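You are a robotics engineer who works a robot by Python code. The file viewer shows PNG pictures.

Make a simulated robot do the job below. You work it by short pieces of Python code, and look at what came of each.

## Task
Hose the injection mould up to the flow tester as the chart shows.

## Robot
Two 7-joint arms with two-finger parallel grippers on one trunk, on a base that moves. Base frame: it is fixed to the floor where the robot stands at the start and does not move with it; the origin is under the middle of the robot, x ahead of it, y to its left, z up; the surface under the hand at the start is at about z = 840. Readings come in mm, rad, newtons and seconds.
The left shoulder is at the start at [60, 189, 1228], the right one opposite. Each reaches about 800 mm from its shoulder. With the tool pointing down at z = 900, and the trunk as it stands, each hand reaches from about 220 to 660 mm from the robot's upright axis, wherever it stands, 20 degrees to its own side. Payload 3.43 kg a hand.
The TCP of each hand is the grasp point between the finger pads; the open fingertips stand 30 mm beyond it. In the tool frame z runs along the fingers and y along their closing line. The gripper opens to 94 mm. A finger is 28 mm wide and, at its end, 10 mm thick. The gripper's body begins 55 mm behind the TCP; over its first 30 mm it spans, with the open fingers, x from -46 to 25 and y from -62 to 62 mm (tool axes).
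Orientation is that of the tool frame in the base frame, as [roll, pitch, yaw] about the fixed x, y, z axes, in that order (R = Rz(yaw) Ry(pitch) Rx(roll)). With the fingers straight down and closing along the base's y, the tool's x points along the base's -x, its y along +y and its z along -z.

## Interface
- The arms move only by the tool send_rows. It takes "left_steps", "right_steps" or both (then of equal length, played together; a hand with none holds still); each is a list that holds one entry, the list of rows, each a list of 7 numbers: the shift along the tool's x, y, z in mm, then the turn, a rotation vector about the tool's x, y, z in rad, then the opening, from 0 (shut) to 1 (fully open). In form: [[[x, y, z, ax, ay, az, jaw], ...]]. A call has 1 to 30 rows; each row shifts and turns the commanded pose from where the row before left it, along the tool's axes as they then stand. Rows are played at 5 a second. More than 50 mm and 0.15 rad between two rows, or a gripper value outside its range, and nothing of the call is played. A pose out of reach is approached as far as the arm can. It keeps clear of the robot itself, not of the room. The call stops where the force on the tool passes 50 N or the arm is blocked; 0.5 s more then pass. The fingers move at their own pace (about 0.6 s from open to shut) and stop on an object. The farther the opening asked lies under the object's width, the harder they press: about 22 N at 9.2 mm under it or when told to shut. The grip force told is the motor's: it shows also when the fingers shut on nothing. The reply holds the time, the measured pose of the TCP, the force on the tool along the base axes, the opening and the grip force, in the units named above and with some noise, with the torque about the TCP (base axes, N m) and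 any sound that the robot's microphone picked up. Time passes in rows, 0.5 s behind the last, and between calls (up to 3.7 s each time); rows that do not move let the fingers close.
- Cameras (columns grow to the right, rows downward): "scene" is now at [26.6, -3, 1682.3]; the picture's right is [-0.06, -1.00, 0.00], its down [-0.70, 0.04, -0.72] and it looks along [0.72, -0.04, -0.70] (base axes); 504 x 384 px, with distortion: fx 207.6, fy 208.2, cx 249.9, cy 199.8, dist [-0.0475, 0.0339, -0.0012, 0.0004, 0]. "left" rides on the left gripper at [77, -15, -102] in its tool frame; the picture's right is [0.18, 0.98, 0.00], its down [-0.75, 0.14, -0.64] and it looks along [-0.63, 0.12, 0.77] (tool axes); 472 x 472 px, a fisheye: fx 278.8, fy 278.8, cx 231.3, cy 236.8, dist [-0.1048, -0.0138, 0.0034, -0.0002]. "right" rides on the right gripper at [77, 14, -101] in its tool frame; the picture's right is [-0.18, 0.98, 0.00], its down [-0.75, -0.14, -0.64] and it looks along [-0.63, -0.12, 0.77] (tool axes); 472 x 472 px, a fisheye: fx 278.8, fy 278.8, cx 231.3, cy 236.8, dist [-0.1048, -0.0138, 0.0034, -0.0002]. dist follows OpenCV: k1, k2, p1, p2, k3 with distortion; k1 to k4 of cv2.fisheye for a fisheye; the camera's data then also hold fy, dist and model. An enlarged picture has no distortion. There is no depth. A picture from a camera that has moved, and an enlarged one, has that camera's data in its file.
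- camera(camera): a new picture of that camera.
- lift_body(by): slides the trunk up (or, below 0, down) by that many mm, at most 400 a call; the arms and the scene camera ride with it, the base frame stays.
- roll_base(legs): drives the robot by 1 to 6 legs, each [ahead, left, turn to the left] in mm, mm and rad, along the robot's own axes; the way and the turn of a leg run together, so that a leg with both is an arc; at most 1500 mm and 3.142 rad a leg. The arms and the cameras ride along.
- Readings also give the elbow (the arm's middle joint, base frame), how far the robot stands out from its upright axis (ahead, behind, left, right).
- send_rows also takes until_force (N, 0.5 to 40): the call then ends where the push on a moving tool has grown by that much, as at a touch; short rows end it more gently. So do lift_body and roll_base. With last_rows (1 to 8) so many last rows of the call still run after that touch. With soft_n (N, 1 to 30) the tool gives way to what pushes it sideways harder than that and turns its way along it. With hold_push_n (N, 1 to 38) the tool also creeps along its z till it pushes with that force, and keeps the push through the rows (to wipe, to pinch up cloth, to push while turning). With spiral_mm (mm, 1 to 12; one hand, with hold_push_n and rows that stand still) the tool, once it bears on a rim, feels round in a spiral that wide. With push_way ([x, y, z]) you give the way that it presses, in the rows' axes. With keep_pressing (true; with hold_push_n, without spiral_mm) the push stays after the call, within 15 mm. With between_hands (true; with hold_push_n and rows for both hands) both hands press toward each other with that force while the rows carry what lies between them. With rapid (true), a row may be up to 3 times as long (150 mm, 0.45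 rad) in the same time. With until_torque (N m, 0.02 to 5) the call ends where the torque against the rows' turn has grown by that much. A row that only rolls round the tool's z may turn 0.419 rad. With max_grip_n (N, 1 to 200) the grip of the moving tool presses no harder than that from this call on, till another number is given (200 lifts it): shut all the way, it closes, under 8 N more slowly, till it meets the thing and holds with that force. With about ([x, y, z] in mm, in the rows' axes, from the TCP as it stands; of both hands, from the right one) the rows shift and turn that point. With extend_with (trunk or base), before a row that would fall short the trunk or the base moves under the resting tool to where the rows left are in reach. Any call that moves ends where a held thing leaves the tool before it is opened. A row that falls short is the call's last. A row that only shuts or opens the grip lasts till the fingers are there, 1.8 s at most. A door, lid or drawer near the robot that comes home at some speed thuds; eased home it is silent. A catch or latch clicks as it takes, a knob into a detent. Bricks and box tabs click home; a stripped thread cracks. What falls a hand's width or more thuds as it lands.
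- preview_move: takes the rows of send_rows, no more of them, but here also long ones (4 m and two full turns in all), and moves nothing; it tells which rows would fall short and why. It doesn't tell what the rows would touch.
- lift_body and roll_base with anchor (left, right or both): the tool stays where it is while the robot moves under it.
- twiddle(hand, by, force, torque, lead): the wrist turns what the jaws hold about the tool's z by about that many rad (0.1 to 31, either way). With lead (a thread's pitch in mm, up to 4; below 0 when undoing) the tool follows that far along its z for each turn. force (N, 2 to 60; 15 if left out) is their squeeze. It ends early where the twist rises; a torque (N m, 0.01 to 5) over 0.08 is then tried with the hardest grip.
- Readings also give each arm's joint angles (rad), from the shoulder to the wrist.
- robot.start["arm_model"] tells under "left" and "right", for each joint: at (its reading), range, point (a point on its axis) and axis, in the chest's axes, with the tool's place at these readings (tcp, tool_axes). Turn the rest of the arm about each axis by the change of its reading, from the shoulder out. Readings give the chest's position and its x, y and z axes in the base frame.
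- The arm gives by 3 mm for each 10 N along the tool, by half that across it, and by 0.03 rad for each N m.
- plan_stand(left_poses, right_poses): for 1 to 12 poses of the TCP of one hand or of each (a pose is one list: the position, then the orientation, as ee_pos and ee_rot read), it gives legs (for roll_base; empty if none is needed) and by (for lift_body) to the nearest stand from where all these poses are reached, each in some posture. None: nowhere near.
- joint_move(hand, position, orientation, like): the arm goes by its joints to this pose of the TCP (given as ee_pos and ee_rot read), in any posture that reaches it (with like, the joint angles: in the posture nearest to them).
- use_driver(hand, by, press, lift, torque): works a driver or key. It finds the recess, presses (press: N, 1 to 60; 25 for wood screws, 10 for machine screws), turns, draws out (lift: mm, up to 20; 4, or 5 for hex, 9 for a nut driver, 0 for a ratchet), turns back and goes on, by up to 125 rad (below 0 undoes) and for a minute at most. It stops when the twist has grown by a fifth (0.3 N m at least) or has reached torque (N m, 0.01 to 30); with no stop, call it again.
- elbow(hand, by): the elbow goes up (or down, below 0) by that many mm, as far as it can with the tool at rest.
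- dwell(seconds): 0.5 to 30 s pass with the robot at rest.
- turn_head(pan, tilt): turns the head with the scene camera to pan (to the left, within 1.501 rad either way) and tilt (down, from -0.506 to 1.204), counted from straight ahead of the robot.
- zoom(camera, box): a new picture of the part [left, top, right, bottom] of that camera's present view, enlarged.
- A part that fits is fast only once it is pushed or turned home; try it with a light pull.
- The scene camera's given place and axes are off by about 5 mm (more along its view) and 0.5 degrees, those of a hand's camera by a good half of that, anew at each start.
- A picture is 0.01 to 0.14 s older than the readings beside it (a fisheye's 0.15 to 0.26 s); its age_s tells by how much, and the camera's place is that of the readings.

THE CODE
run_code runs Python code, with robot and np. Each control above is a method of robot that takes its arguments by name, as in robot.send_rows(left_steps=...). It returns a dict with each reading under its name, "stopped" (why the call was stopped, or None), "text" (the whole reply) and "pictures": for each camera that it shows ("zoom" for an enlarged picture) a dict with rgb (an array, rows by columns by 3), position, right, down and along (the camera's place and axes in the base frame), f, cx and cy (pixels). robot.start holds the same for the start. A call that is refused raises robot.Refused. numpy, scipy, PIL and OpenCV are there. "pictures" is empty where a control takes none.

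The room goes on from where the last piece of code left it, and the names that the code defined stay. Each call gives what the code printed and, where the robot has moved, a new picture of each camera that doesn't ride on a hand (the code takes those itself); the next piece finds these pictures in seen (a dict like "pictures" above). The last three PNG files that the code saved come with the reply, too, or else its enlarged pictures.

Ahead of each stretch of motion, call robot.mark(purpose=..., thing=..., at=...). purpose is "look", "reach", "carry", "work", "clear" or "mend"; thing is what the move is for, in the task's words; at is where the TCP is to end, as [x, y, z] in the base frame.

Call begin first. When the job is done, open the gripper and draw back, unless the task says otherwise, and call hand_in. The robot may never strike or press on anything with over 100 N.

Request:
begin()

```text
The code runs in /workdir/runs/start0.
t: 0.0
left_ee_pos: [398.2, 503.1, 997.4]
left_ee_rot: [-3.141, -0.002, -3.141]
left_ft_force: [-0.1, 0.2, 0.2]
left_wrist_torque: [0.0, -0.01, 0.07]
left_grip_width: 94.1
left_finger_force: 0.3
left_joint angles: [0.75, 0.864, 0.063, 1.564, 0.0, 0.651, -0.75]
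left_elbow: [256.5, 373.3, 1399.0]
right_ee_pos: [329.8, -116.1, 1078.9]
right_ee_rot: [-3.14, -0.001, 3.14]
right_ft_force: [-0.2, -0.2, -0.5]
right_wrist_torque: [0.0, 0.0, 0.01]
right_grip_width: 94.1
right_finger_force: 0.0
right_joint angles: [-0.26, 0.108, 0.391, 2.169, 0.0, 0.475, 0.26]
right_elbow: [181.4, -157.2, 1508.2]
trunk travel left (down, up): [-800.0, 190.0]
robot x, y, heading: [4.8, -1.2, 0.002]
stands out: [453.0, 230.0, 566.0, 268.0]
chest position: [1.6, 1.0, 1228.9]
chest axes: [[1.0, 0.0, -0.0013], [0.0, 1.0, -0.0012], [0.0013, 0.0012, 1.0]]
head pan, tilt: [-0.059, 0.77]
at 0 s; pictures: scene
```

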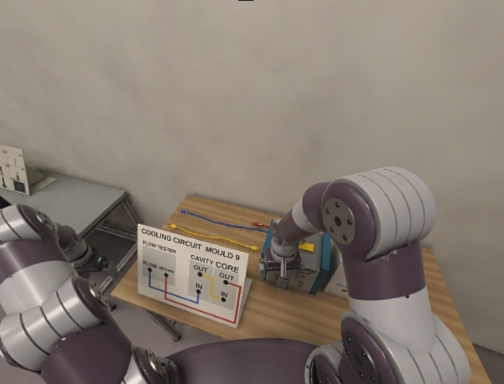

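```python
from PIL import Image
import cv2, json
def save(p, name, scale=1):
    im = Image.fromarray(p['rgb'] if isinstance(p, dict) else p)
    if scale!=1: im = im.resize((int(im.width*scale), int(im.height*scale)), Image.LANCZOS)
    im.save(name)
print(robot.start.keys())
print(robot.start['arm_model'])
z1 = robot.zoom(camera='scene', box=[125,210,265,335])
z2 = robot.zoom(camera='scene', box=[160,185,280,275])
z3 = robot.zoom(camera='scene', box=[240,200,400,320])
print(z1.keys(), z1['pictures'].keys())
for k,v in z1['pictures']['zoom'].items():
    print(k, v.shape if k=='rgb' else v)
```

```text
dict_keys(['stopped', 'text', 't', 'left_ee_pos', 'left_ee_rot', 'left_ft_force', 'left_wrist_torque', 'left_grip_width', 'left_finger_force', 'left_joint angles', 'left_elbow', 'right_ee_pos', 'right_ee_rot', 'right_ft_force', 'right_wrist_torque', 'right_grip_width', 'right_finger_force', 'right_joint angles', 'right_elbow', 'trunk travel left (down, up)', 'robot x, y, heading', 'stands out', 'chest position', 'chest axes', 'head pan, tilt', 'pictures', 'arm_model'])
{'left': {'at': [0.75014, 0.86411, 0.06318, 1.56329, 0.0, 0.65083, -0.75014], 'range': [[-2.25147, 2.25147], [-0.31416, 2.70526], [-0.45379, 1.65806], [0.03491, 2.56563], [-2.86234, 2.86234], [-2.00713, 0.95993], [-3.00197, 3.00197]], 'point': [[58.5, 187.5, -99.3], [58.4, 187.4, 0.7], [146.6, 269.6, 104.0], [254.6, 370.3, 171.8], [313.2, 424.9, 124.1], [395.0, 501.0, -22.0], [395.1, 501.1, -92.0]], 'axis': [[-0.0013, -0.0012, 1.0], [-0.6817, 0.7316, 0.0], [-0.6817, 0.7316, 0.0], [-0.6817, 0.7316, 0.0], [-0.4444, -0.4141, 0.7944], [-0.6817, 0.7316, 0.0], [-0.0015, -0.0014, 1.0]], 'slides': [False, False, False, False, False, False, False], 'tcp': [395.3, 501.3, -227.0], 'tool_axes': [[-1.0, 0.0001, -0.0015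], [0.0, 1.0, 0.0014], [0.0015, 0.0014, -1.0]]}, 'right': {'at': [-0.2597, 0.10769, 0.3906, 2.16892, 0.00017, 0.47403, 0.25953], 'range': [[-2.25147, 2.25147], [-0.31416, 2.70526], [-0.45379, 1.65806], [0.03491, 2.56563], [-2.86234, 2.86234], [-2.00713, 0.95993], [-3.00197, 3.00197]], 'point': [[58.5, -190.2, -99.7], [58.4, -190.3, 0.3], [74.6, -186.1, 158.1], [177.2, -158.9, 281.2], [245.4, -140.8, 220.1], [326.8, -119.0, 56.7], [326.9, -118.9, -13.3]], 'axis': [[0.0013, 0.0012, -1.0], [-0.2568, 0.9665, 0.0008], [-0.2568, 0.9665, 0.0008], [-0.2568, 0.9665, 0.0008], [0.4427, 0.1184, -0.8888], [-0.2567, 0.9665, 0.0009], [0.0017, 0.0013, -1.0]], 'slides': [False, False, False, False, False, False, False], 'tcp': [327.1, -118.7, -148.3], 'tool_axes': [[-1.0, 0.0, -0.0017], [0.0, 1.0, 0.0013], [0.0017, 0.0013, -1.0]]}}
dict_keys(['stopped', 'text', '3.01 times; it has an f, cx and cy of its own', 'pictures']) dict_keys(['zoom'])
position [  26.6   -3.  1682.3]
right [-0.0598 -0.9982  0.0013]
down [-0.6962  0.0408 -0.7166]
along [ 0.7153 -0.0437 -0.6974]
f 623.9
cx 420.2
cy -30.6
age_s 0.031
rgb (383, 504, 3)
at 0 s; pictures: 002_zoom.png, 003_zoom.png, 004_zoom.png
```

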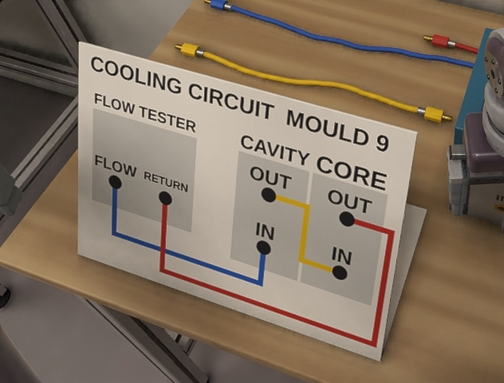

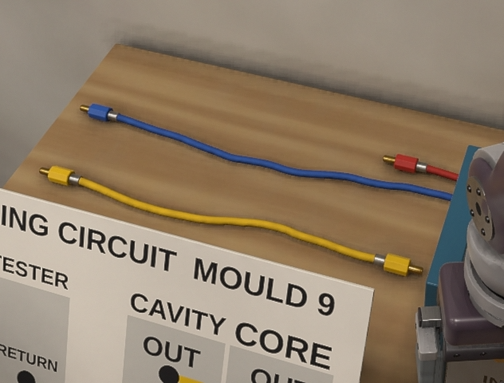

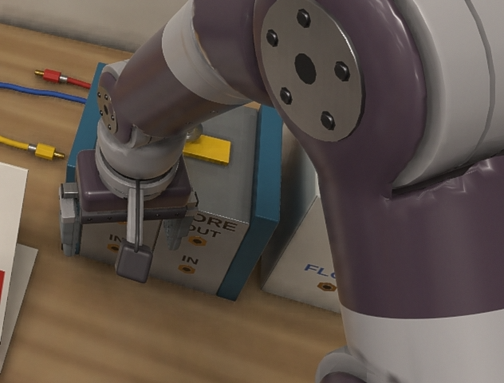

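```python
r = robot.camera(camera='right'); l = robot.camera(camera='left')
print(r['text'])
for k,v in r['pictures']['right'].items():
    print(k, v.shape if k=='rgb' else v)
R0 = r['pictures']['right']; L0=l['pictures']['left']
S0 = robot.camera(camera='scene')['pictures']['scene']
save(R0,'r0.png',2); save(L0,'l0.png',2); save(S0,'s0.png',2.5)
print({k:v for k,v in S0.items() if k!='rgb'})
```

```text
taken
position [ 252.8 -101.5 1180.5]
right [ 0.1828  0.9831 -0.0024]
down [ 0.7542 -0.1387  0.6419]
along [ 0.6307 -0.1191 -0.7668]
f 278.8
cx 231.3
cy 236.8
fy 278.8
dist [-0.1048 -0.0138  0.0034 -0.0002]
model fisheye
age_s 0.243
rgb (472, 472, 3)
{'position': array([  26.6,   -3. , 1682.3]), 'right': array([-0.0598, -0.9982,  0.0013]), 'down': array([-0.6962,  0.0408, -0.7166]), 'along': array([ 0.7153, -0.0437, -0.6974]), 'f': 207.6, 'cx': 249.9, 'cy': 199.8, 'fy': 208.2, 'dist': array([-0.0475,  0.0339, -0.0012,  0.0004,  0.    ]), 'model': 'radial', 'age_s': 0.031}
at 0 s; pictures: r0.png, l0.png, s0.png
```

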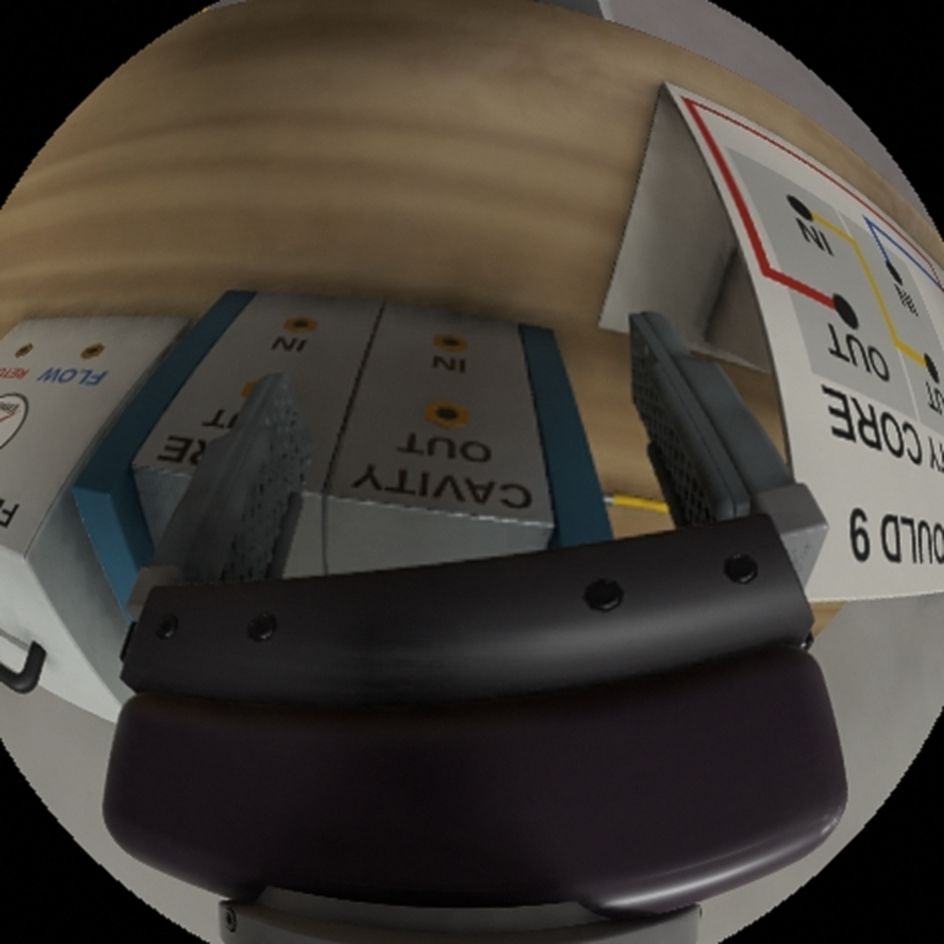

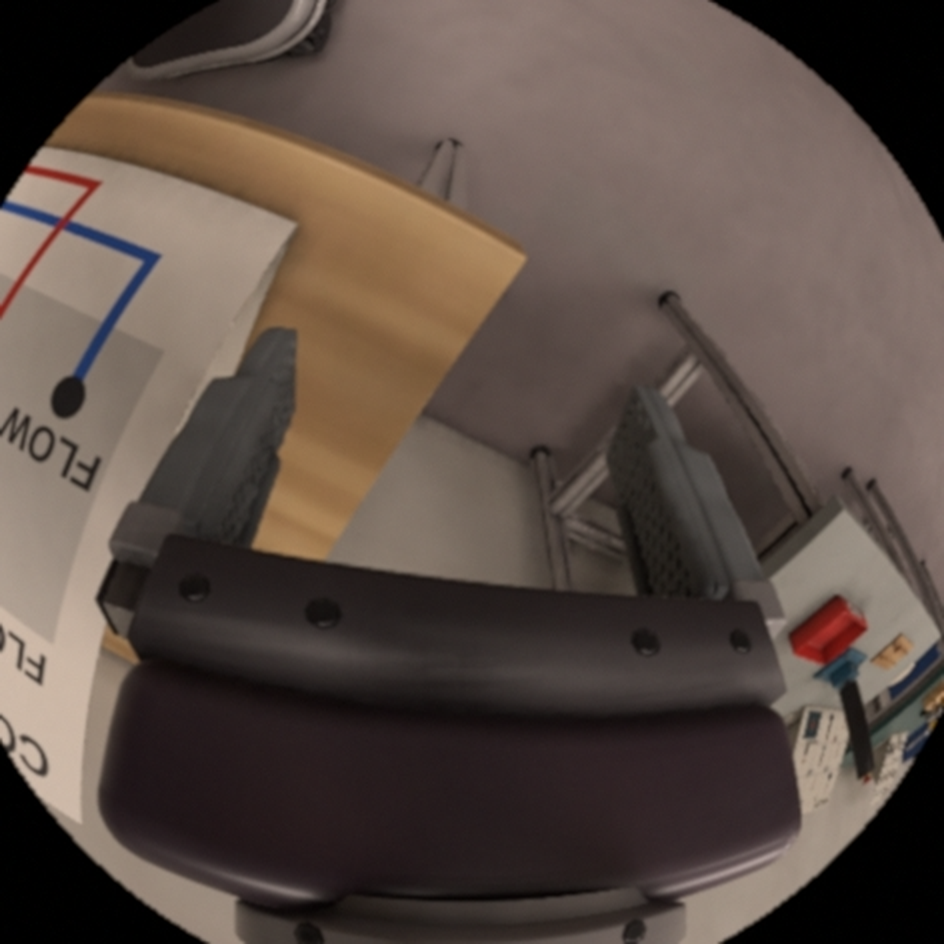

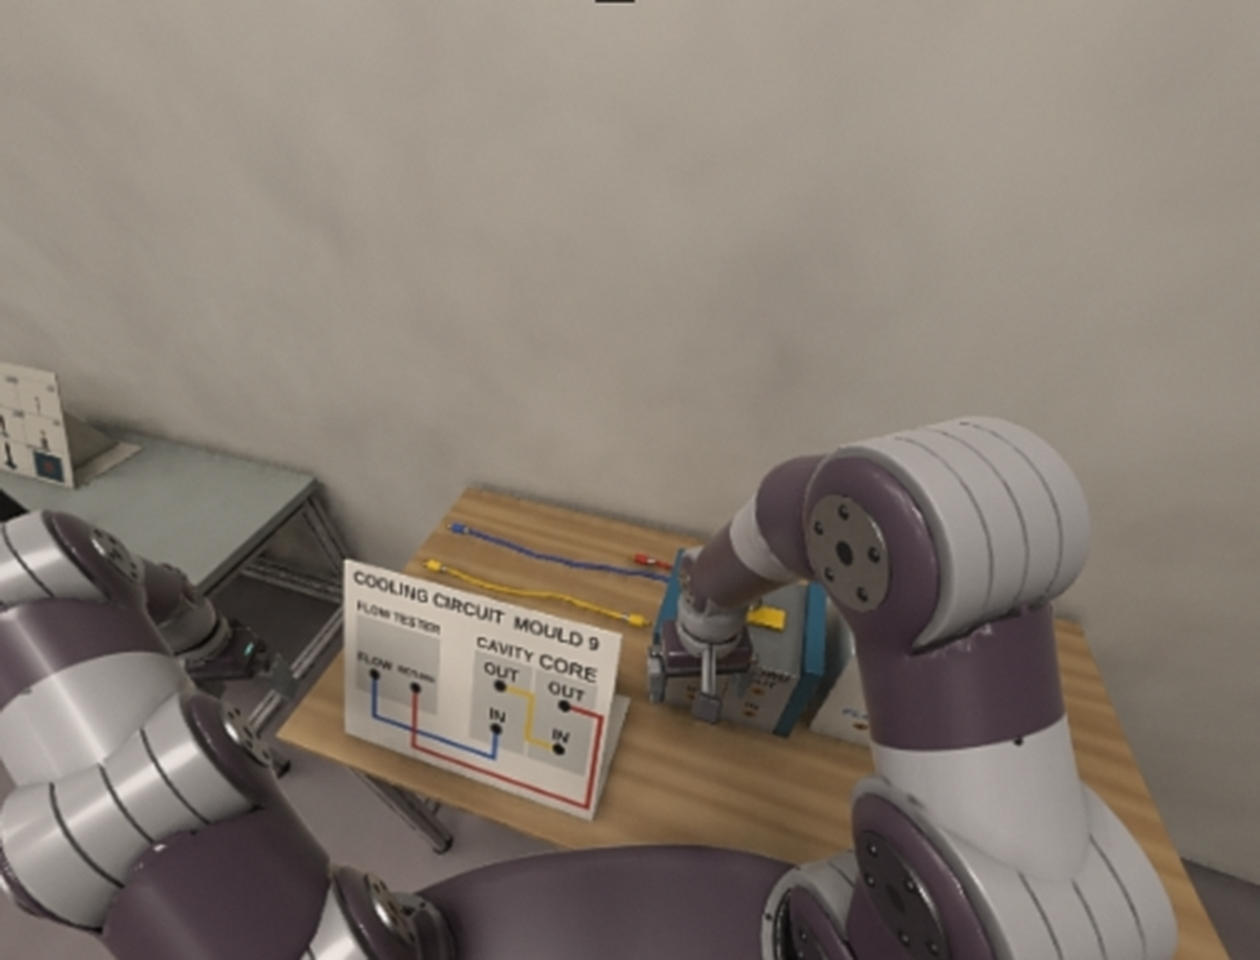

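```python
from scipy.spatial.transform import Rotation as Rot
np.set_printoptions(precision=2, suppress=True, linewidth=160)
def camR(p): return np.stack([p['right'],p['down'],p['along']],1)
def ray(p,u,v):
    fx=p['f']; fy=p.get('fy',fx)
    K=np.array([[fx,0,p['cx']],[0,fy,p['cy']],[0,0,1.]])
    pt=np.array([[[u,v]]],float)
    m=p.get('model')
    if m=='fisheye':
        x=(u-p['cx'])/fx; y=(v-p['cy'])/fy; rd=np.hypot(x,y); k=p['dist']; th=rd
        for _ in range(30):
            f=th*(1+k[0]*th**2+k[1]*th**4+k[2]*th**6+k[3]*th**8)-rd
            df=1+3*k[0]*th**2+5*k[1]*th**4+7*k[2]*th**6+9*k[3]*th**8
            th-=f/df
        d=np.array([x/rd*np.sin(th),y/rd*np.sin(th),np.cos(th)]) if rd>1e-9 else np.array([0,0,1.])
    elif m=='radial':
        q=cv2.undistortPoints(pt,K,np.array(p['dist'],float))[0,0]; d=np.array([q[0],q[1],1.])
    else:
        d=np.array([(u-p['cx'])/fx,(v-p['cy'])/fy,1.])
    d=camR(p)@d
    return np.array(p['position'],float), d/np.linalg.norm(d)
def proj(p,X):
    c=camR(p).T@(np.array(X,float)-p['position']); fx=p['f']; fy=p.get('fy',fx); m=p.get('model')
    if m=='fisheye':
        r=np.hypot(c[0],c[1]); th=np.arctan2(r,c[2]); k=p['dist']
        rd=th*(1+k[0]*th**2+k[1]*th**4+k[2]*th**6+k[3]*th**8)
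        return np.array([p['cx']+fx*rd*c[0]/r,p['cy']+fy*rd*c[1]/r])
    x,y=c[0]/c[2],c[1]/c[2]
    if m=='radial':
        k1,k2,p1,p2,k3=p['dist']; r2=x*x+y*y; g=1+k1*r2+k2*r2**2+k3*r2**3
        x,y=x*g+2*p1*x*y+p2*(r2+2*x*x), y*g+p1*(r2+2*y*y)+2*p2*x*y
    return np.array([p['cx']+fx*x,p['cy']+fy*y])
def onz(p,u,v,z=840):
    o,d=ray(p,u,v); return o+d*(z-o[2])/d[2]
def onplane(p,u,v,P,n):
    o,d=ray(p,u,v); return o+d*((np.array(P)-o)@n)/(d@n)
def tri(obs):
    A=np.zeros((3,3)); b=np.zeros(3); rs=[ray(*o) for o in obs]
    for o,d in rs:
        M=np.eye(3)-np.outer(d,d); A+=M; b+=M@o
    X=np.linalg.solve(A,b)
    return X,[round(float(np.linalg.norm((np.eye(3)-np.outer(d,d))@(X-o))),1) for o,d in rs]
def Z(cam,box): return robot.zoom(camera=cam,box=box)['pictures']['zoom']
Z1=z1['pictures']['zoom'];Z2=z2['pictures']['zoom'];Z3=z3['pictures']['zoom']
print('table corners', onz(S0,470/2.5,487/2.5), onz(S0,277/2.5,737/2.5), onz(S0,1083/2.5,622/2.5))
print('chart', onz(Z1,79,255),onz(Z1,381,360),onz(Z1,426,208))
for n,(u,v) in dict(btip=(80,107),bbody=(98,111),bend=(117,118),ytip=(41,171),yb=(61,176),ye=(80,181),y2e=(375,259),y2b=(397,266),y2tip=(423,271),rtip=(384,158),rb=(407,163),re=(427,169)).items():
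    print(n,onz(Z2,u,v,850))
print('core IN',tri([(Z3,187,268),(R0,301/2,324/2)]))
print('core OUT',tri([(Z3,198,241),(R0,254/2,390/2)]))
print('cav IN',tri([(Z3,114,248),(R0,450/2,342/2)]))
print('flow',tri([(Z3,327,287),(R0,92/2,351/2)]))
print('mould corner',tri([(Z3,217,294),(R0,255/2,292/2)]), onz(Z3,235,300), onz(R0,228/2,290/2), onz(R0,553/2,330/2))
Za=Z('right',[100,130,290,280]); Zb=Z('right',[0,130,130,280]); Zc=Z('scene',[270,230,354,310])
```

```text
table corners [954.71 311.65 840.  ] [379.17 533.15 840.  ] [ 506.29 -904.07  840.  ]
chart [378.99 424.55 840.  ] [234.72  29.75 840.  ] [415.47 -35.41 840.  ]
btip [822.7  341.83 850.  ]
bbody [814.06 316.93 850.  ]
bend [800.09 290.11 850.  ]
ytip [716.87 369.49 850.  ]
yb [707.55 343.4  850.  ]
ye [698.4  318.79 850.  ]
y2e [567.11 -32.91 850.  ]
y2b [556.58 -56.92 850.  ]
y2tip [548.47 -85.29 850.  ]
rtip [712.68 -52.48 850.  ]
rb [703.03 -80.44 850.  ]
re [ 692.13 -104.24  850.  ]
core IN (array([ 359.68, -219.13,  887.4 ]), [2.7, 2.7])
core OUT (array([ 345.97, -209.76,  989.53]), [2.1, 2.1])
cav IN (array([ 400.17, -136.45,  867.3 ]), [3.5, 3.5])
flow (array([ 323.87, -379.72,  897.34]), [3.7, 3.7])
mould corner (array([ 344.46, -263.56,  838.93]), [3.0, 3.0]) [ 332.45 -282.37  840.  ] [ 338.89 -284.91  840.  ] [419.12 -70.91 840.  ]
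at 0 s; pictures: 008_zoom.png, 009_zoom.png, 010_zoom.png
```

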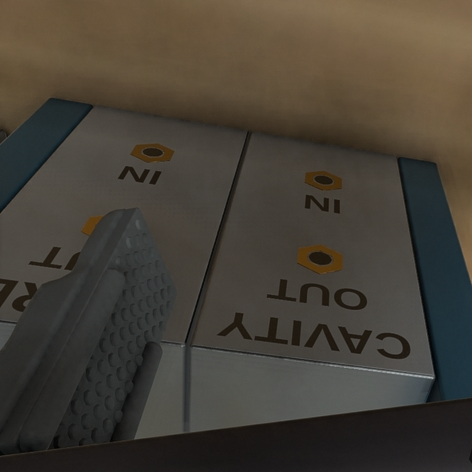

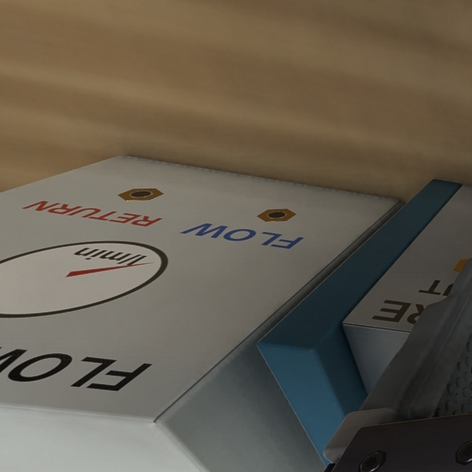

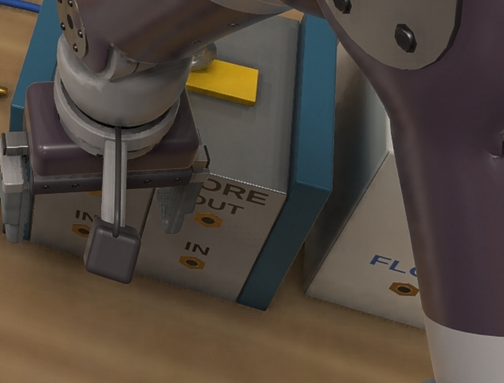

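```python
TH=np.radians(-20.5)
A=np.array([np.cos(TH),np.sin(TH),0]); B=np.array([-np.sin(TH),np.cos(TH),0]); UP=np.array([0,0,1.])
T=np.stack([A,B,UP],1)
def tb(X): return T.T@np.array(X,float)
def bt(x): return T@np.array(x,float)
fr=lambda p,u,v,a=417.5: tb(onplane(p,u,v,A*a,A))
print('Za bottom', [tb(onz(Za,u,v)) for u,v in [(50,98),(94,106),(249,131),(398,157),(436,163)]])
print('Za face',[fr(Za,u,v) for u,v in [(153,152),(323,180),(320,258),(433,377),(187,345)]])
print('Zc bottom',[tb(onz(Zc,u,v)) for u,v in [(238,302),(266,310),(305,295)]])
print('Zc face',[fr(Zc,u,v,412) for u,v in [(193,263),(208,219),(285,193),(295,187),(331,194)]])
print('Zb',[tb(onz(Zb,u,v)) for u,v in [(123,155),(405,200),(433,179)]])
for z in (1010,1020,1030): print(z,[tb(onz(Zc,u,v,z)) for u,v in [(305,13),(337,20),(331,194),(257,70),(255,104)]], tb(onz(Z3,98,63,z)))
print('chart top', tri([(Z1,417,131),(R0,808/2,600/2)]), tb(tri([(Z1,417,131),(R0,808/2,600/2)])[0]))
print('chart corner', tb(tri([(Z1,381,360),(R0,666/2,82/2)])[0]), tb(onz(R0,666/2,82/2)), tb(onz(R0,600/2,328/2)))
print('front edge', tb(onz(R0,606/2,19/2)), tb(onz(R0,450/2,0)), tb(onz(L0,525/2,257/2)), tb(onz(L0,110/2,95/2)))
Zd=Z('scene',[236,232,278,264]); Ze=Z('scene',[160,200,202,232]); Zf=Z('scene',[240,205,282,237])
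```

```text
Za bottom [array([ 417.46, -148.54,  840.  ]), array([ 417.79, -124.06,  840.  ]), array([417.04, -34.55, 840.  ]), array([417.52,  56.55, 840.  ]), array([417.25,  80.53, 840.  ])]
Za face [array([417.5 , -79.59, 886.33]), array([417.5 ,  11.  , 886.76]), array([417.5 ,  11.15, 962.35]), array([ 417.5 ,   54.51, 1028.75]), array([ 417.5 ,  -34.28, 1028.5 ])]
Zc bottom [array([ 409.56, -125.73,  840.  ]), array([ 409.8 , -148.89,  840.  ]), array([ 432.24, -179.69,  840.  ])]
Zc face [array([412.  , -80.63, 881.  ]), array([412.  , -78.84, 959.47]), array([ 412.  , -121.36, 1026.37]), array([ 412.  , -125.62, 1037.74]), array([ 412.  , -149.27, 1041.16])]
Zb [array([ 441.25, -395.02,  840.  ]), array([ 440.52, -174.9 ,  840.  ]), array([ 417.36, -148.31,  840.  ])]
1010 [array([ 593.83, -130.75, 1010.  ]), array([ 594.27, -157.06, 1010.  ]), array([ 430.76, -156.84, 1010.  ]), array([ 523.54,  -96.26, 1010.  ]), array([ 491.  ,  -97.32, 1010.  ])] [ 599.33   86.11 1010.  ]
1020 [array([ 585.38, -128.71, 1020.  ]), array([ 585.82, -154.62, 1020.  ]), array([ 424.74, -154.41, 1020.  ]), array([ 516.14,  -94.73, 1020.  ]), array([ 484.09,  -95.78, 1020.  ])] [ 590.8    84.92 1020.  ]
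1030 [array([ 576.93, -126.67, 1030.  ]), array([ 577.37, -152.19, 1030.  ]), array([ 418.72, -151.98, 1030.  ]), array([ 508.74,  -93.2 , 1030.  ]), array([ 477.17,  -94.24, 1030.  ])] [ 582.27   83.74 1030.  ]
chart top (array([ 377.67,  -22.4 , 1105.63]), [1.7, 1.7]) [ 361.6   111.28 1105.63]
chart corner [211.87 112.63 834.02] [213.86 112.48 840.  ] [408.44 112.23 840.  ]
front edge [176.8   65.84 840.  ] [188.19 -29.84 840.  ] [181.61 635.96 840.  ] [178.29 365.34 840.  ]
at 0 s; pictures: 011_zoom.png, 012_zoom.png, 013_zoom.png
```

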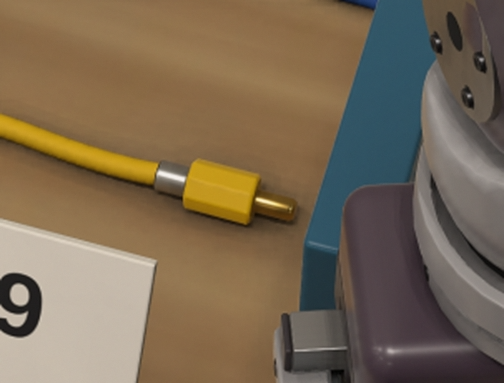

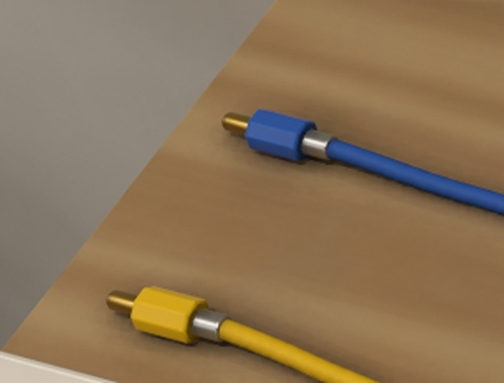

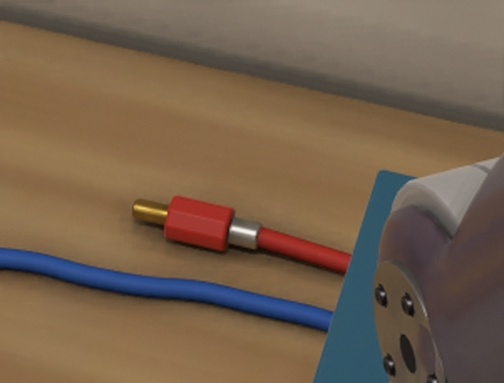

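```python
print('chart TL', tb(onplane(Z1,79,42,B*530.5,B)), 'TR', tb(onplane(Z1,417,131,B*110,B)))
for nm,p,pts in [('yR',Zd,[(298,210),(255,202),(189,185),(156,176),(222,163),(217,220)]),('bL',Ze,[(222,122),(250,127),(307,141),(332,149)]),('yL',Ze,[(107,300),(135,306),(198,320),(222,328)]),('rL',Zf,[(132,209),(167,215),(230,230),(260,237)])]:
    print(nm,[tb(onz(p,u,v,851)) for u,v in pts])
AM=robot.start['arm_model']
def rotv(ax,a): return Rot.from_rotvec(np.array(ax)/np.linalg.norm(ax)*a).as_matrix()
def _rv(ax,a):
    K=np.array([[0,-ax[2],ax[1]],[ax[2],0,-ax[0]],[-ax[1],ax[0],0]]); return np.eye(3)+np.sin(a)*K+(1-np.cos(a))*K@K
MOD={h:dict(at=np.array(AM[h]['at']),rng=np.array(AM[h]['range']),pt=np.array(AM[h]['point']),ax=np.array(AM[h]['axis'])/np.linalg.norm(AM[h]['axis'],axis=1)[:,None],tcp=np.array(AM[h]['tcp']),R=Rot.from_matrix(np.array(AM[h]['tool_axes']).T).as_matrix()) for h in ('left','right')}
def fk(h,q):
    m=MOD[h]; R=np.eye(3); t=np.zeros(3); P=[];X=[]
    for i in range(7):
        P.append(R@m['pt'][i]+t); X.append(R@m['ax'][i])
        Ri=_rv(m['ax'][i],q[i]-m['at'][i]); ti=m['pt'][i]-Ri@m['pt'][i]
        t=R@ti+t; R=R@Ri
    return R@m['tcp']+t, R@m['R'], np.array(P), np.array(X)
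def ik(h,p,R,q0,it=100,null=True):
    m=MOD[h]; q=np.array(q0,float); lo=m['rng'][:,0]+0.03; hi=m['rng'][:,1]-0.03
    for k in range(it):
        x,Rx,P,X=fk(h,q)
        e=np.r_[(p-x),200*Rot.from_matrix(R@Rx.T).as_rotvec()]
        if np.linalg.norm(e)<0.3: break
        J=np.vstack([np.cross(X,x-P).T,200*X.T])
        act=np.ones(7)
        for _ in range(3):
            Ja=J*act
            dq=Ja.T@np.linalg.solve(Ja@Ja.T+np.eye(6)*100,e)
            bad=((q<=lo+1e-6)&(dq<0))|((q>=hi-1e-6)&(dq>0))
            if not bad.any(): break
            act[bad]=0
        s=np.abs(dq).max()
        if s>0.3: dq*=0.3/s
        q=np.clip(q+dq,lo,hi)
    return q,np.linalg.norm(e)
for h in ('left','right'):
    x,Rx,P,X=fk(h,np.zeros(7)); print(h,x,'\n',Rx,'\n',P,'\n',X)
```

```text
chart TL [ 356.75  530.5  1104.26] TR [ 354.12  110.   1115.45]
yR [array([543.11, 111.13, 851.  ]), array([541.65, 128.04, 851.  ]), array([541.44, 154.78, 851.  ]), array([541.55, 168.33, 851.  ]), array([554.89, 145.24, 851.  ]), array([529.59, 139.92, 851.  ])]
bL [array([648.68, 607.13, 851.  ]), array([649.71, 593.12, 851.  ]), array([649.68, 563.56, 851.  ]), array([648.64, 550.12, 851.  ])]
yL [array([541.56, 598.96, 851.  ]), array([542.24, 585.58, 851.  ]), array([543.52, 555.56, 851.  ]), array([542.74, 543.44, 851.  ])]
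rL [array([684.06, 201.59, 851.  ]), array([685.31, 186.22, 851.  ]), array([685.32, 158.14, 851.  ]), array([685.41, 144.89, 851.  ])]
left [ 57.34 186.4  793.68] 
 [[ 1.  0. -0.]
 [-0.  1. -0.]
 [ 0.  0.  1.]] 
 [[ 58.5  187.5  -99.3 ]
 [ 58.41 187.37   0.7 ]
 [ 58.2  187.19 159.47]
 [ 92.64 187.05 318.26]
 [ 57.87 186.94 404.76]
 [ 57.62 186.63 588.68]
 [ 57.52 186.55 658.68]] 
 [[-0. -0.  1.]
 [ 0.  1.  0.]
 [ 0.  1.  0.]
 [ 0.  1.  0.]
 [ 0.  0. -1.]
 [ 0.  1.  0.]
 [ 0.  0. -1.]]
right [  57.23 -191.18  793.28] 
 [[ 1. -0. -0.]
 [ 0.  1. -0.]
 [ 0.  0.  1.]] 
 [[  58.5  -190.2   -99.7 ]
 [  58.4  -190.31    0.3 ]
 [  58.12 -190.47  158.98]
 [  92.57 -190.62  317.84]
 [  57.73 -190.79  404.43]
 [  57.46 -190.97  588.28]
 [  57.38 -191.04  658.28]] 
 [[ 0.  0. -1.]
 [-0.  1.  0.]
 [-0.  1.  0.]
 [-0.  1.  0.]
 [-0. -0.  1.]
 [ 0.  1.  0.]
 [-0. -0.  1.]]
at 0 s; pictures: none, as the robot has not moved
```

```python
def toolR(pin_dir, tilt, camfront=False):
    # pin_dir: horizontal unit vector (base frame) in which the plug's pin points; fingers lean that way by tilt
    d=np.array(pin_dir,float); d/=np.linalg.norm(d)
    z=d*np.sin(tilt)-UP*np.cos(tilt); x=-d*np.cos(tilt)-UP*np.sin(tilt)
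    if camfront: x=-x
    return np.stack([x,np.cross(z,x),z],1)
def rpy(R): return Rot.from_matrix(R).as_euler('xyz')
def pose(p,R): return [float(v) for v in np.r_[p,rpy(R)]]
t=np.radians(35)
for nm,h,p,d in [('yR','right',(542,152,868),-B),('yL','left',(542,560,868),B),('bL','left',(650,567,868),B),('bR','right',(650,10,868),-B),('rL','left',(685,160,868),B),('rR','right',(685,-400,868),-B),('cavIN','left',(385,11,902),A),('flow','right',(410,-235,902),A),('far','right',(850,-100,868),-B),('far2','right',(1000,-100,1100),-B)]:
    r=robot.plan_stand(**{h+'_poses':[pose(bt(p),toolR(d,t))]})
    print(nm,r['text'] if 'text' in r else r)
```

```text
yR legs: [[150.0, 75.0, 0.0]]
by: 0.0
yL legs: [[150.0, 0.0, 0.0], [0.0, 0.0, -0.262]]
by: 0.0
bL legs: [[300.0, 150.0, 0.0], [0.0, 0.0, -0.262]]
by: 100.0
bR legs: [[150.0, 75.0, 0.0]]
by: 0.0
rL legs: [[150.0, -225.0, 0.0], [0.0, 0.0, -0.262]]
by: 0.0
rR legs: [[150.0, -75.0, 0.0]]
by: 0.0
cavIN legs: []
by: 0.0
flow legs: []
by: 0.0
far legs: None
by: None
far2 legs: [[1050.0, -525.0, 0.0], [0.0, 0.0, 1.047]]
by: -200.0
at 0 s; pictures: scene
```

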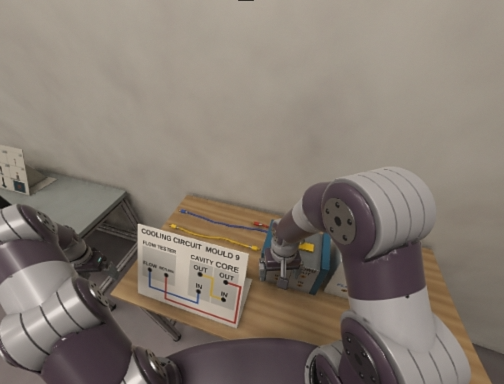

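```python
Zg=Z('left',[40,0,200,110]); print(tb(onz(L0,165/2,12/2,200)),onz(L0,165/2,12/2,200),onz(L0,315/2,40/2,0),onz(L0,135/2,70/2,200))
print('leg',tb(onz(L0,448/2,143/2,0)), tb(onz(S0,440/2.5,850/2.5,0)))
Zh=Z('scene',[60,270,260,384])
```

```text
[  80.64 -125.79  200.  ] [  31.48 -146.06  200.  ] [172.24 160.4    0.  ] [ 187.75 -173.04  200.  ]
leg [216.43 586.84   0.  ] [197.33 593.57   0.  ]
at 0 s; pictures: 025_zoom.png, 026_zoom.png
```

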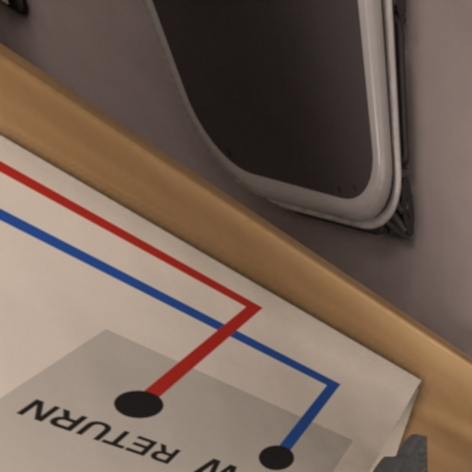

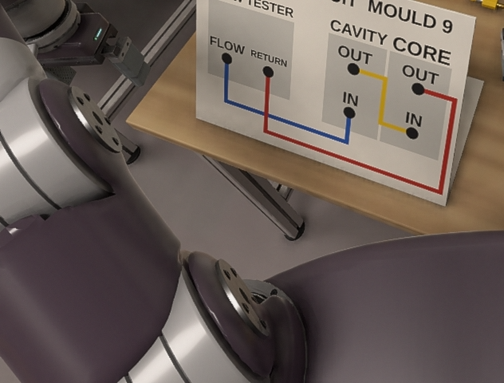

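```python
def standof(r):
    if r.get('legs') is None: return None
    x,y,h=robot.start['robot x, y, heading']
    for a_,l_,t_ in r['legs']:
        x+=a_*np.cos(h)-l_*np.sin(h); y+=a_*np.sin(h)+l_*np.cos(h); h+=t_
    return tb([x,y,0])[:2], round(np.degrees(h-TH),1), r['by']
t=np.radians(35)
for nm,pl,pr in [('blue',(650,567,868),(650,10,868)),('yellow',(542,560,868),(542,152,868)),('red',(685,160,868),(685,-400,868)),('red+50',(735,160,868),(735,-400,868)),('blue+50',(700,567,868),(700,10,868)),('blue+100',(750,567,868),(750,10,868))]:
    r=robot.plan_stand(left_poses=[pose(bt(pl),toolR(B,t))],right_poses=[pose(bt(pr),toolR(-B,t))])
    print(nm,r['legs'],standof(r))
for b in (-300,-100,100,300):
  for a in (700,750,800,850,900):
    r=robot.plan_stand(left_poses=[pose(bt((a,b+190,1200)),toolR(A,0.5))],right_poses=[pose(bt((a,b-190,1200)),toolR(A,0.5))])
    print(b,a,standof(r))
```

```text
blue [[300.0, 150.0, 0.0], [0.0, 0.0, -0.262]] (array([232.9 , 246.58]), np.float64(5.6), 100.0)
yellow [[225.0, 75.0, 0.0]] (array([189.1 , 149.97]), np.float64(20.6), 100.0)
red [[150.0, -225.0, 0.0], [0.0, 0.0, -0.262]] (array([ 224.53, -157.22]), np.float64(5.6), 0.0)
red+50 [[150.0, -225.0, 0.0], [0.0, 0.0, -0.262]] (array([ 224.53, -157.22]), np.float64(5.6), -100.0)
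blue+50 [[300.0, 150.0, 0.0], [0.0, 0.0, -0.262]] (array([232.9 , 246.58]), np.float64(5.6), 100.0)
blue+100 [[300.0, 150.0, 0.0], [0.0, 0.0, -0.262]] (array([232.9 , 246.58]), np.float64(5.6), 100.0)
-300 700 (array([ 180.74, -253.83]), np.float64(20.6), 0.0)
-300 750 (array([198.12, -87.03]), np.float64(5.6), 100.0)
-300 800 (array([ 224.53, -157.22]), np.float64(5.6), 100.0)
-300 850 (array([ 224.53, -157.22]), np.float64(5.6), 100.0)
-300 900 (array([ 224.53, -157.22]), np.float64(5.6), 100.0)
-100 700 (array([171.72, -16.83]), np.float64(20.6), 0.0)
-100 750 (array([198.12, -87.03]), np.float64(20.6), 100.0)
-100 800 (array([198.12, -87.03]), np.float64(5.6), 100.0)
-100 850 (array([241.92,   9.58]), np.float64(5.6), 100.0)
-100 900 (array([241.92,   9.58]), np.float64(5.6), 100.0)
100 700 (array([145.31,  53.37]), np.float64(20.6), 100.0)
100 750 (array([145.31,  53.37]), np.float64(5.6), 100.0)
100 800 (array([215.51,  79.77]), np.float64(5.6), 100.0)
100 850 (array([241.92,   9.58]), np.float64(5.6), 100.0)
100 900 (array([241.92,   9.58]), np.float64(5.6), 100.0)
300 700 (array([189.1 , 149.97]), np.float64(20.6), 100.0)
300 750 (array([215.51,  79.77]), np.float64(5.6), 100.0)
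300 800 (array([232.9 , 246.58]), np.float64(5.6), 100.0)
300 850 (array([232.9 , 246.58]), np.float64(5.6), 100.0)
300 900 (array([232.9 , 246.58]), np.float64(5.6), 100.0)
at 0 s; pictures: scene
```

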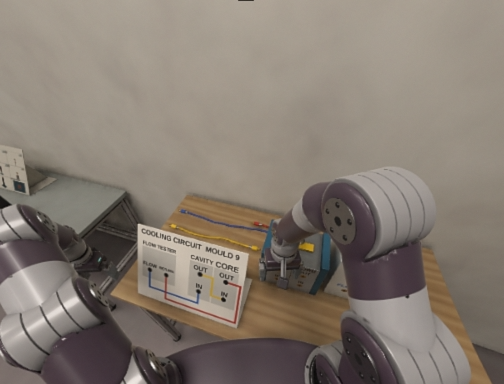

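```python
def Rof(rp): return Rot.from_euler('xyz',rp).as_matrix()
S=robot.start
Zi=Z('right',[290,140,400,280]); Zj=Z('left',[280,180,400,310])
print('wheel',onz(Zg,412,238,0),onz(Zg,412,238,50),onz(Zg,395,215,200))
for a in (435,441,447): print(a,[fr(Zb,u,v,a) for u,v in [(276,215),(141,194),(155,421)]], fr(Zc,404,289,a-6), fr(Zc,391,152,a-6))
```

```text
wheel [209.17 179.5    0.  ] [214.19 193.52  50.  ] [197.47 196.3  200.  ]
435 [array([ 435.  , -235.16,  907.39]), array([ 435.  , -322.44,  907.01]), array([ 435.  , -171.89, 1080.75])] [ 429.   -239.99  904.33] [ 429.   -176.56 1084.31]
441 [array([ 441.  , -243.59,  897.32]), array([ 441.  , -334.09,  896.92]), array([ 441.  , -177.99, 1077.07])] [ 435.   -243.66  892.75] [ 435.   -179.29 1075.41]
447 [array([ 447.  , -252.03,  887.24]), array([ 447.  , -345.74,  886.83]), array([ 447.  , -184.08, 1073.39])] [ 441.   -247.33  881.17] [ 441.   -182.01 1066.5 ]
at 0 s; pictures: 054_zoom.png, 055_zoom.png
```

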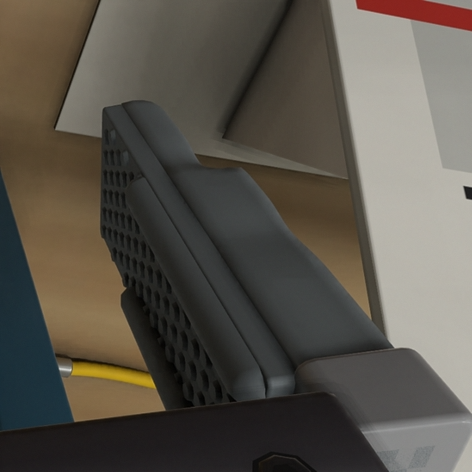

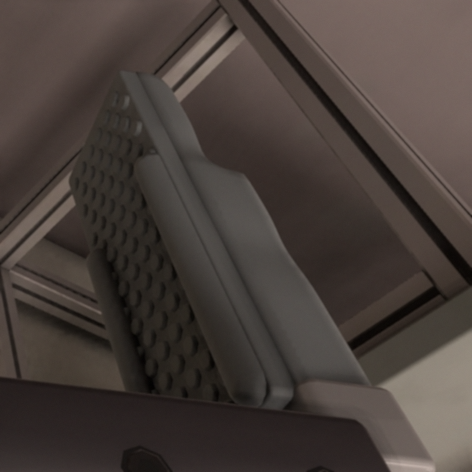

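```python
def intool(p,u,v,pos,R,y):
    X=onplane(p,u,v,np.array(pos)+R[:,1]*y,R[:,1]); return R.T@(X-np.array(pos))
Rr=Rof(S['right_ee_rot']); Rl=Rof(S['left_ee_rot'])
print([intool(Zi,u,v,S['right_ee_pos'],Rr,47) for u,v in [(104,107),(101,233),(125,285),(128,180),(240,395),(160,400)]])
print([intool(Zj,u,v,S['left_ee_pos'],Rl,47) for u,v in [(120,71),(70,178),(90,250),(135,158),(235,400),(128,388)]])
```

```text
[array([16.45, 47.  , 26.75]), array([-10.8 ,  47.  ,  26.58]), array([-10.69,  47.  ,   8.34]), array([10.63, 47.  ,  9.81]), array([  8.37,  47.  , -39.51]), array([-18.01,  47.  , -14.62])]
[array([11.98, 47.  , 28.09]), array([-14.5,  47. ,  28.8]), array([-15.61,  47.  ,   8.01]), array([ 6.12, 47.  ,  8.56]), array([  4.98,  47.  , -41.15]), array([-17.35,  47.  , -22.73])]
at 0 s; pictures: none, as the robot has not moved
```

```python
TILT=np.radians(30)
FWD=16.0; DOWN=23.5   # plug centre lies FWD ahead of and DOWN under the TCP
def tcp_for(plug_c, d): return np.array(plug_c,float)-np.array(d)*FWD+UP*DOWN
def chest_of(a,b,hd_rel,z):
    h=TH+hd_rel; R=_rv([0,0,1],h); return bt((a,b,z))+R@np.array([-3.,2,0]), R
BOX={'mould':((417,-149,840),(580,81,1031)),'eye':((470,-100,1030),(530,30,1105)),'tester':((440,-397,840),(600,-173,1120)),'table':((178,-670,800),(790,635,840)),'wall':((800,-2000,0),(900,2000,2500))}
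def dbox(P,lo,hi): return np.linalg.norm(np.maximum(0,np.maximum(np.array(lo)-P,P-np.array(hi))),axis=-1)
def dchart(P):
    # triangular prism (211,840),(356,1110),(408,840), b 110..531
    V=np.array([(211,840),(356,1110),(408,840)],float); Q=P[:,[0,2]]; d=np.full(len(P),1e9); ins=np.ones(len(P),bool)
    for i in range(3):
        p,q=V[i],V[(i+1)%3]; e=q-p; s=np.clip((Q-p)@e/(e@e),0,1); d=np.minimum(d,np.linalg.norm(Q-p-s[:,None]*e,axis=1))
        ins&=(e[0]*(Q[:,1]-p[1])-e[1]*(Q[:,0]-p[0]))<0
    d[ins]=0
    return np.hypot(d,np.maximum(0,np.maximum(110-P[:,1],P[:,1]-531)))
def boxpts(lo,hi,n=(4,5,3)):
    g=np.meshgrid(*[np.linspace(l,h,k) for l,h,k in zip(lo,hi,n)]); return np.stack([x.ravel() for x in g],1)
GP=np.vstack([boxpts((-46,-62,-85),(25,62,-55)),boxpts((-48,-62,-125),(35,62,-85))])
def spheres(h,q,C,RC):
    x,Rx,P,X=fk(h,q); pts=[];rad=[];nm=[]
    for i,j,r in [(0,1,65),(1,2,62),(2,3,60),(3,4,55),(4,5,48),(5,6,48)]:
        for s in np.linspace(0,1,5): pts.append(P[i]*(1-s)+P[j]*s); rad.append(r); nm.append('L%d'%i)
    for g in GP: pts.append(x+Rx@g); rad.append(0); nm.append('body')
    sg=-15 if h=='left' else 14
    pts.append(x+Rx@np.array([82,sg,-108])); rad.append(28); nm.append('cam')
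    pts=np.array(pts)@RC.T+C
    return pts@T,np.array(rad),nm
def clear(h,q,C,RC):
    P,r,nm=spheres(h,q,C,RC); out={}
    for k,(lo,hi) in BOX.items():
        d=dbox(P,lo,hi)-r; i=d.argmin(); out[k]=(round(d[i]),nm[i])
    d=dchart(P)-r; i=d.argmin(); out['chart']=(round(d[i]),nm[i])
    return out
def armgap(ql,qr,C,RC):
    P,r,n1=spheres('left',ql,C,RC); Q,s,n2=spheres('right',qr,C,RC)
    D=np.linalg.norm(P[:,None]-Q[None],axis=2)-r[:,None]-s[None]; i,j=np.unravel_index(D.argmin(),D.shape); return round(D[i,j]),n1[i],n2[j]
def ikw(h,p,R,C,RC,q0): return ik(h,RC.T@(p-C),RC.T@R,q0)
def ikpath(h,p,R,C,RC,q0,n=15):
    x,Rx,_,_=fk(h,q0); p1=RC.T@(p-C); R1=RC.T@R; w=Rot.from_matrix(R1@Rx.T).as_rotvec(); q=q0; em=0
    for s in np.linspace(0,1,n+1)[1:]:
        q,e=ik(h,x+(p1-x)*s,Rot.from_rotvec(w*s).as_matrix()@Rx,q); em=max(em,e)
    return q,e,em
Q0={h:np.array(S[h+'_joint angles']) for h in ('left','right')}
def test(stand,pl,dl,pr,dr,Q=Q0):
    C,RC=chest_of(*stand); out={}
    print('stand',stand)
    for h,p,d in (('left',pl,dl),('right',pr,dr)):
        q,e,em=ikpath(h,tcp_for(bt(p),d),toolR(d,TILT),C,RC,Q[h]); out[h]=q
        print('  ',h,q,round(e,1),round(em,1),{k:v for k,v in clear(h,q,C,RC).items() if v[0]<70})
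    print('   gap',armgap(out['left'],out['right'],C,RC)); return out
for st in [(150,250,0,1328),(180,250,0,1328),(180,250,0,1418),(200,250,0,1378),(200,250,0,1418)]:
    test(st,(650,578,851),B,(650,0,851),-B)
for st in [(100,250,0,1328),(130,270,0,1378)]:
    test(st,(542,570,851),B,(542,141,851),-B)
for st in [(200,-130,0,1328),(200,-130,0,1378)]:
    test(st,(685,172,851),B,(685,-420,851),-B)
for st in [(0,-110,0,1228),(0,-110,0,1328),(-40,-110,0,1328),(-40,-110,0,1228)]:
    test(st,(400,11,886),A,(424,-244,895),A)
```

```text
stand (150, 250, 0, 1328)
   left [ 0.04  1.3   0.74  0.57 -0.87  0.71  2.26] 0.0 0.2 {'table': (59, 'cam')}
   right [-0.13  1.32  0.7   0.59 -0.79  0.77  2.34] 0.1 0.1 {'mould': (8, 'body'), 'eye': (63, 'body'), 'table': (59, 'cam')}
   gap (235, 'L2', 'L2')
stand (180, 250, 0, 1328)
   left [ 0.05  1.16  0.98  0.53 -0.93  0.67  2.32] 0.0 0.2 {'table': (59, 'cam')}
   right [-0.14  1.19  0.88  0.62 -0.85  0.72  2.43] 0.0 0.1 {'mould': (8, 'body'), 'eye': (63, 'body'), 'table': (59, 'cam')}
   gap (234, 'L2', 'L2')
stand (180, 250, 0, 1418)
   left [ 0.05  1.68  0.7   0.21 -0.85  0.72  2.22] 0.1 0.3 {'table': (59, 'cam')}
   right [-0.14  1.68  0.63  0.3  -0.79  0.78  2.35] 0.2 0.2 {'mould': (8, 'body'), 'eye': (63, 'body'), 'table': (59, 'cam')}
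   gap (235, 'L2', 'L2')
stand (200, 250, 0, 1378)
   left [ 0.05  1.34  1.03  0.29 -0.92  0.67  2.31] 0.0 0.3 {'table': (59, 'cam')}
   right [-0.14  1.36  0.91  0.44 -0.86  0.71  2.46] 0.0 0.2 {'mould': (8, 'body'), 'eye': (63, 'body'), 'table': (59, 'cam')}
   gap (234, 'L2', 'L2')
stand (200, 250, 0, 1418)
   left [ 0.05  1.59  0.87  0.16 -0.89  0.7   2.27] 0.1 0.2 {'table': (59, 'cam')}
   right [-0.14  1.59  0.77  0.31 -0.83  0.74  2.41] 0.1 0.2 {'mould': (8, 'body'), 'eye': (63, 'body'), 'table': (59, 'cam')}
   gap (235, 'L2', 'L2')
stand (100, 250, 0, 1328)
   left [ 0.03  1.05  1.19  0.46 -0.95  0.66  2.37] 0.0 0.2 {'table': (59, 'cam')}
   right [-0.47  1.28  0.71  0.7  -0.65  0.83  2.58] 0.0 0.1 {'mould': (64, 'body'), 'table': (59, 'cam')}
   gap (91, 'cam', 'cam')
stand (130, 270, 0, 1378)
   left [-0.02  1.22  1.3   0.19 -0.93  0.67  2.41] 0.0 0.2 {'table': (59, 'cam')}
   right [-0.46  1.37  0.85  0.53 -0.69  0.78  2.63] 0.0 0.2 {'mould': (64, 'body'), 'table': (59, 'cam')}
   gap (91, 'cam', 'cam')
stand (200, -130, 0, 1328)
   left [-0.01  1.23  0.87  0.55 -0.87  0.71  2.32] 0.0 0.2 {'mould': (43, 'body'), 'eye': (67, 'L4'), 'table': (59, 'cam'), 'wall': (53, 'body')}
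   right [-0.04  1.23  0.84  0.58 -0.87  0.71  2.34] 0.0 0.1 {'tester': (-4, 'L4'), 'table': (59, 'cam'), 'wall': (53, 'body')}
   gap (243, 'L2', 'L2')
stand (200, -130, 0, 1378)
   left [-0.01  1.49  0.76  0.36 -0.83  0.74  2.27] 0.1 0.2 {'mould': (43, 'body'), 'eye': (61, 'L4'), 'table': (59, 'cam'), 'wall': (53, 'body')}
   right [-0.04  1.49  0.73  0.4  -0.84  0.74  2.3 ] 0.1 0.2 {'tester': (-7, 'L4'), 'table': (59, 'cam'), 'wall': (53, 'body')}
   gap (244, 'L2', 'L2')
stand (0, -110, 0, 1228)
   left [-0.14 -0.04  1.63  1.33  2.83  0.24 -2.72] 31.7 31.7 {'mould': (9, 'body'), 'chart': (14, 'body')}
   right [-0.21 -0.03  1.63  1.29 -2.74  0.27  2.94] 0.0 0.3 {'mould': (33, 'body'), 'tester': (20, 'body')}
   gap (146, 'body', 'body')
stand (0, -110, 0, 1328)
   left [-0.04  0.5   1.63  1.01  2.83  0.54 -2.97] 50.1 50.1 {'mould': (15, 'body'), 'chart': (0, 'body')}
   right [-0.24  0.47  1.63  0.92 -2.75  0.39  2.97] 7.2 7.2 {'mould': (30, 'body'), 'tester': (17, 'body')}
   gap (158, 'body', 'body')
stand (-40, -110, 0, 1328)
   left [-0.06  0.54  1.63  0.83  2.83  0.41 -2.97] 50.3 50.3 {'mould': (15, 'body'), 'chart': (0, 'body')}
   right [-0.18  0.53  1.63  0.73 -2.8   0.28  2.97] 0.0 0.3 {'mould': (33, 'body'), 'tester': (20, 'body')}
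   gap (157, 'body', 'body')
stand (-40, -110, 0, 1228)
   left [-0.15  0.04  1.63  1.13  2.83  0.13 -2.71] 25.5 25.5 {'mould': (9, 'body'), 'chart': (19, 'body')}
   right [-0.19  0.06  1.63  1.08 -2.53  0.16  2.7 ] 0.2 0.3 {'mould': (33, 'body'), 'tester': (20, 'body')}
   gap (142, 'body', 'body')
at 0 s; pictures: none, as the robot has not moved
```

```python
ST=dict(robot.start)
def upd(r):
    for k,v in r.items():
        if k not in ('pictures','text'): ST[k]=v
    return r
def cur(h): return np.array(ST[h+'_ee_pos'],float), Rof(ST[h+'_ee_rot'])
def show(r=None,hands=('left','right')):
    if r is not None:
        print('stopped:',r.get('stopped'),'| t',r.get('t'))
        for ln in r['text'].split('\n'):
            if not any(ln.startswith(k) for k in ('t:','left_','right_','trunk','robot x','stands','chest','head')): print('  >',ln)
    for h in hands:
        p,R=cur(h); print(h,'abz',tb(p),'zax',T.T@R[:,2],'F',tb(ST[h+'_ft_force']),'w',ST[h+'_grip_width'],'g',ST[h+'_finger_force'],'q',np.array(ST[h+'_joint angles']))
    x,y,hd=ST['robot x, y, heading']; print('stand',tb([x,y,0])[:2],round(np.degrees(hd-TH),1),'chest z',ST['chest position'][2])
def leg_to(a,b,rel=0.):
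    x,y,hd=ST['robot x, y, heading']; d=_rv([0,0,1],hd).T@(bt((a,b,0))-np.array([x,y,0])); th=TH+rel-hd
    V=np.eye(2) if abs(th)<1e-4 else np.array([[np.sin(th),-(1-np.cos(th))],[1-np.cos(th),np.sin(th)]])/th
    w=np.linalg.solve(V,d[:2]); return [float(w[0]),float(w[1]),float(th)]
def L(x): return [float(v) for v in x]
robot.mark(purpose='reach',thing='blue hose',at=L(tcp_for(bt((650,578,851)),B)))
r=upd(robot.lift_body(by=150)); show(r)
lg=leg_to(175,250); print(lg)
r=upd(robot.roll_base(legs=[lg])); show(r)
```

```text
stopped: None | t 2.4
left abz [ 195.94  611.55 1147.4 ] zax [-0. -0. -1.] F [ 0.48 -1.    0.2 ] w 94.1 g 0.1 q [ 0.75  0.86  0.06  1.56  0.    0.65 -0.75]
right abz [ 350.09    7.37 1226.7 ] zax [-0. -0. -1.] F [-0.15 -0.16  0.3 ] w 94.1 g 0.0 q [-0.26  0.11  0.39  2.17 -0.    0.47  0.26]
stand [4.92 0.56] 20.6 chest z 1376.6
[213.11882844690837, 216.14888387923278, -0.35979249665883756]
stopped: None | t 5.1
left abz [ 567.3   756.48 1146.3 ] zax [-0. -0. -1.] F [ 0.07  0.67 -0.1 ] w 94.1 g 0.0 q [ 0.75  0.86  0.06  1.57  0.    0.65 -0.75]
right abz [ 502.4   135.96 1228.4 ] zax [-0. -0. -1.] F [ 0.16 -0.15 -0.1 ] w 94.1 g 0.1 q [-0.26  0.11  0.38  2.17 -0.    0.48  0.26]
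stand [170.31 251.79] 0.2 chest z 1376.7
at 5 s; pictures: scene
```

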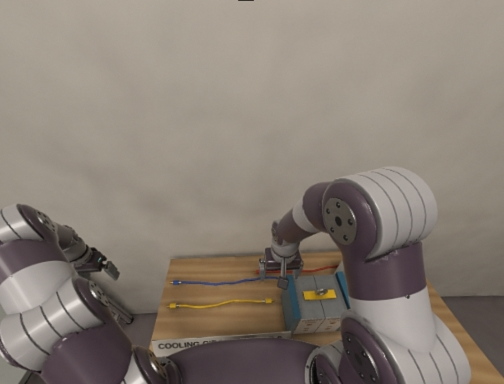

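```python
S1=robot.camera(camera='scene')['pictures']['scene']
R1=robot.camera(camera='right')['pictures']['right']; save(R1,'r1.png',2)
Z4=Z('scene',[245,245,365,340]); Z5=Z('scene',[155,265,235,325]); save(Z4,'z4.png',2); save(Z5,'z5.png',2)
```

```text
at 5 s; pictures: r1.png, z4.png, z5.png
```

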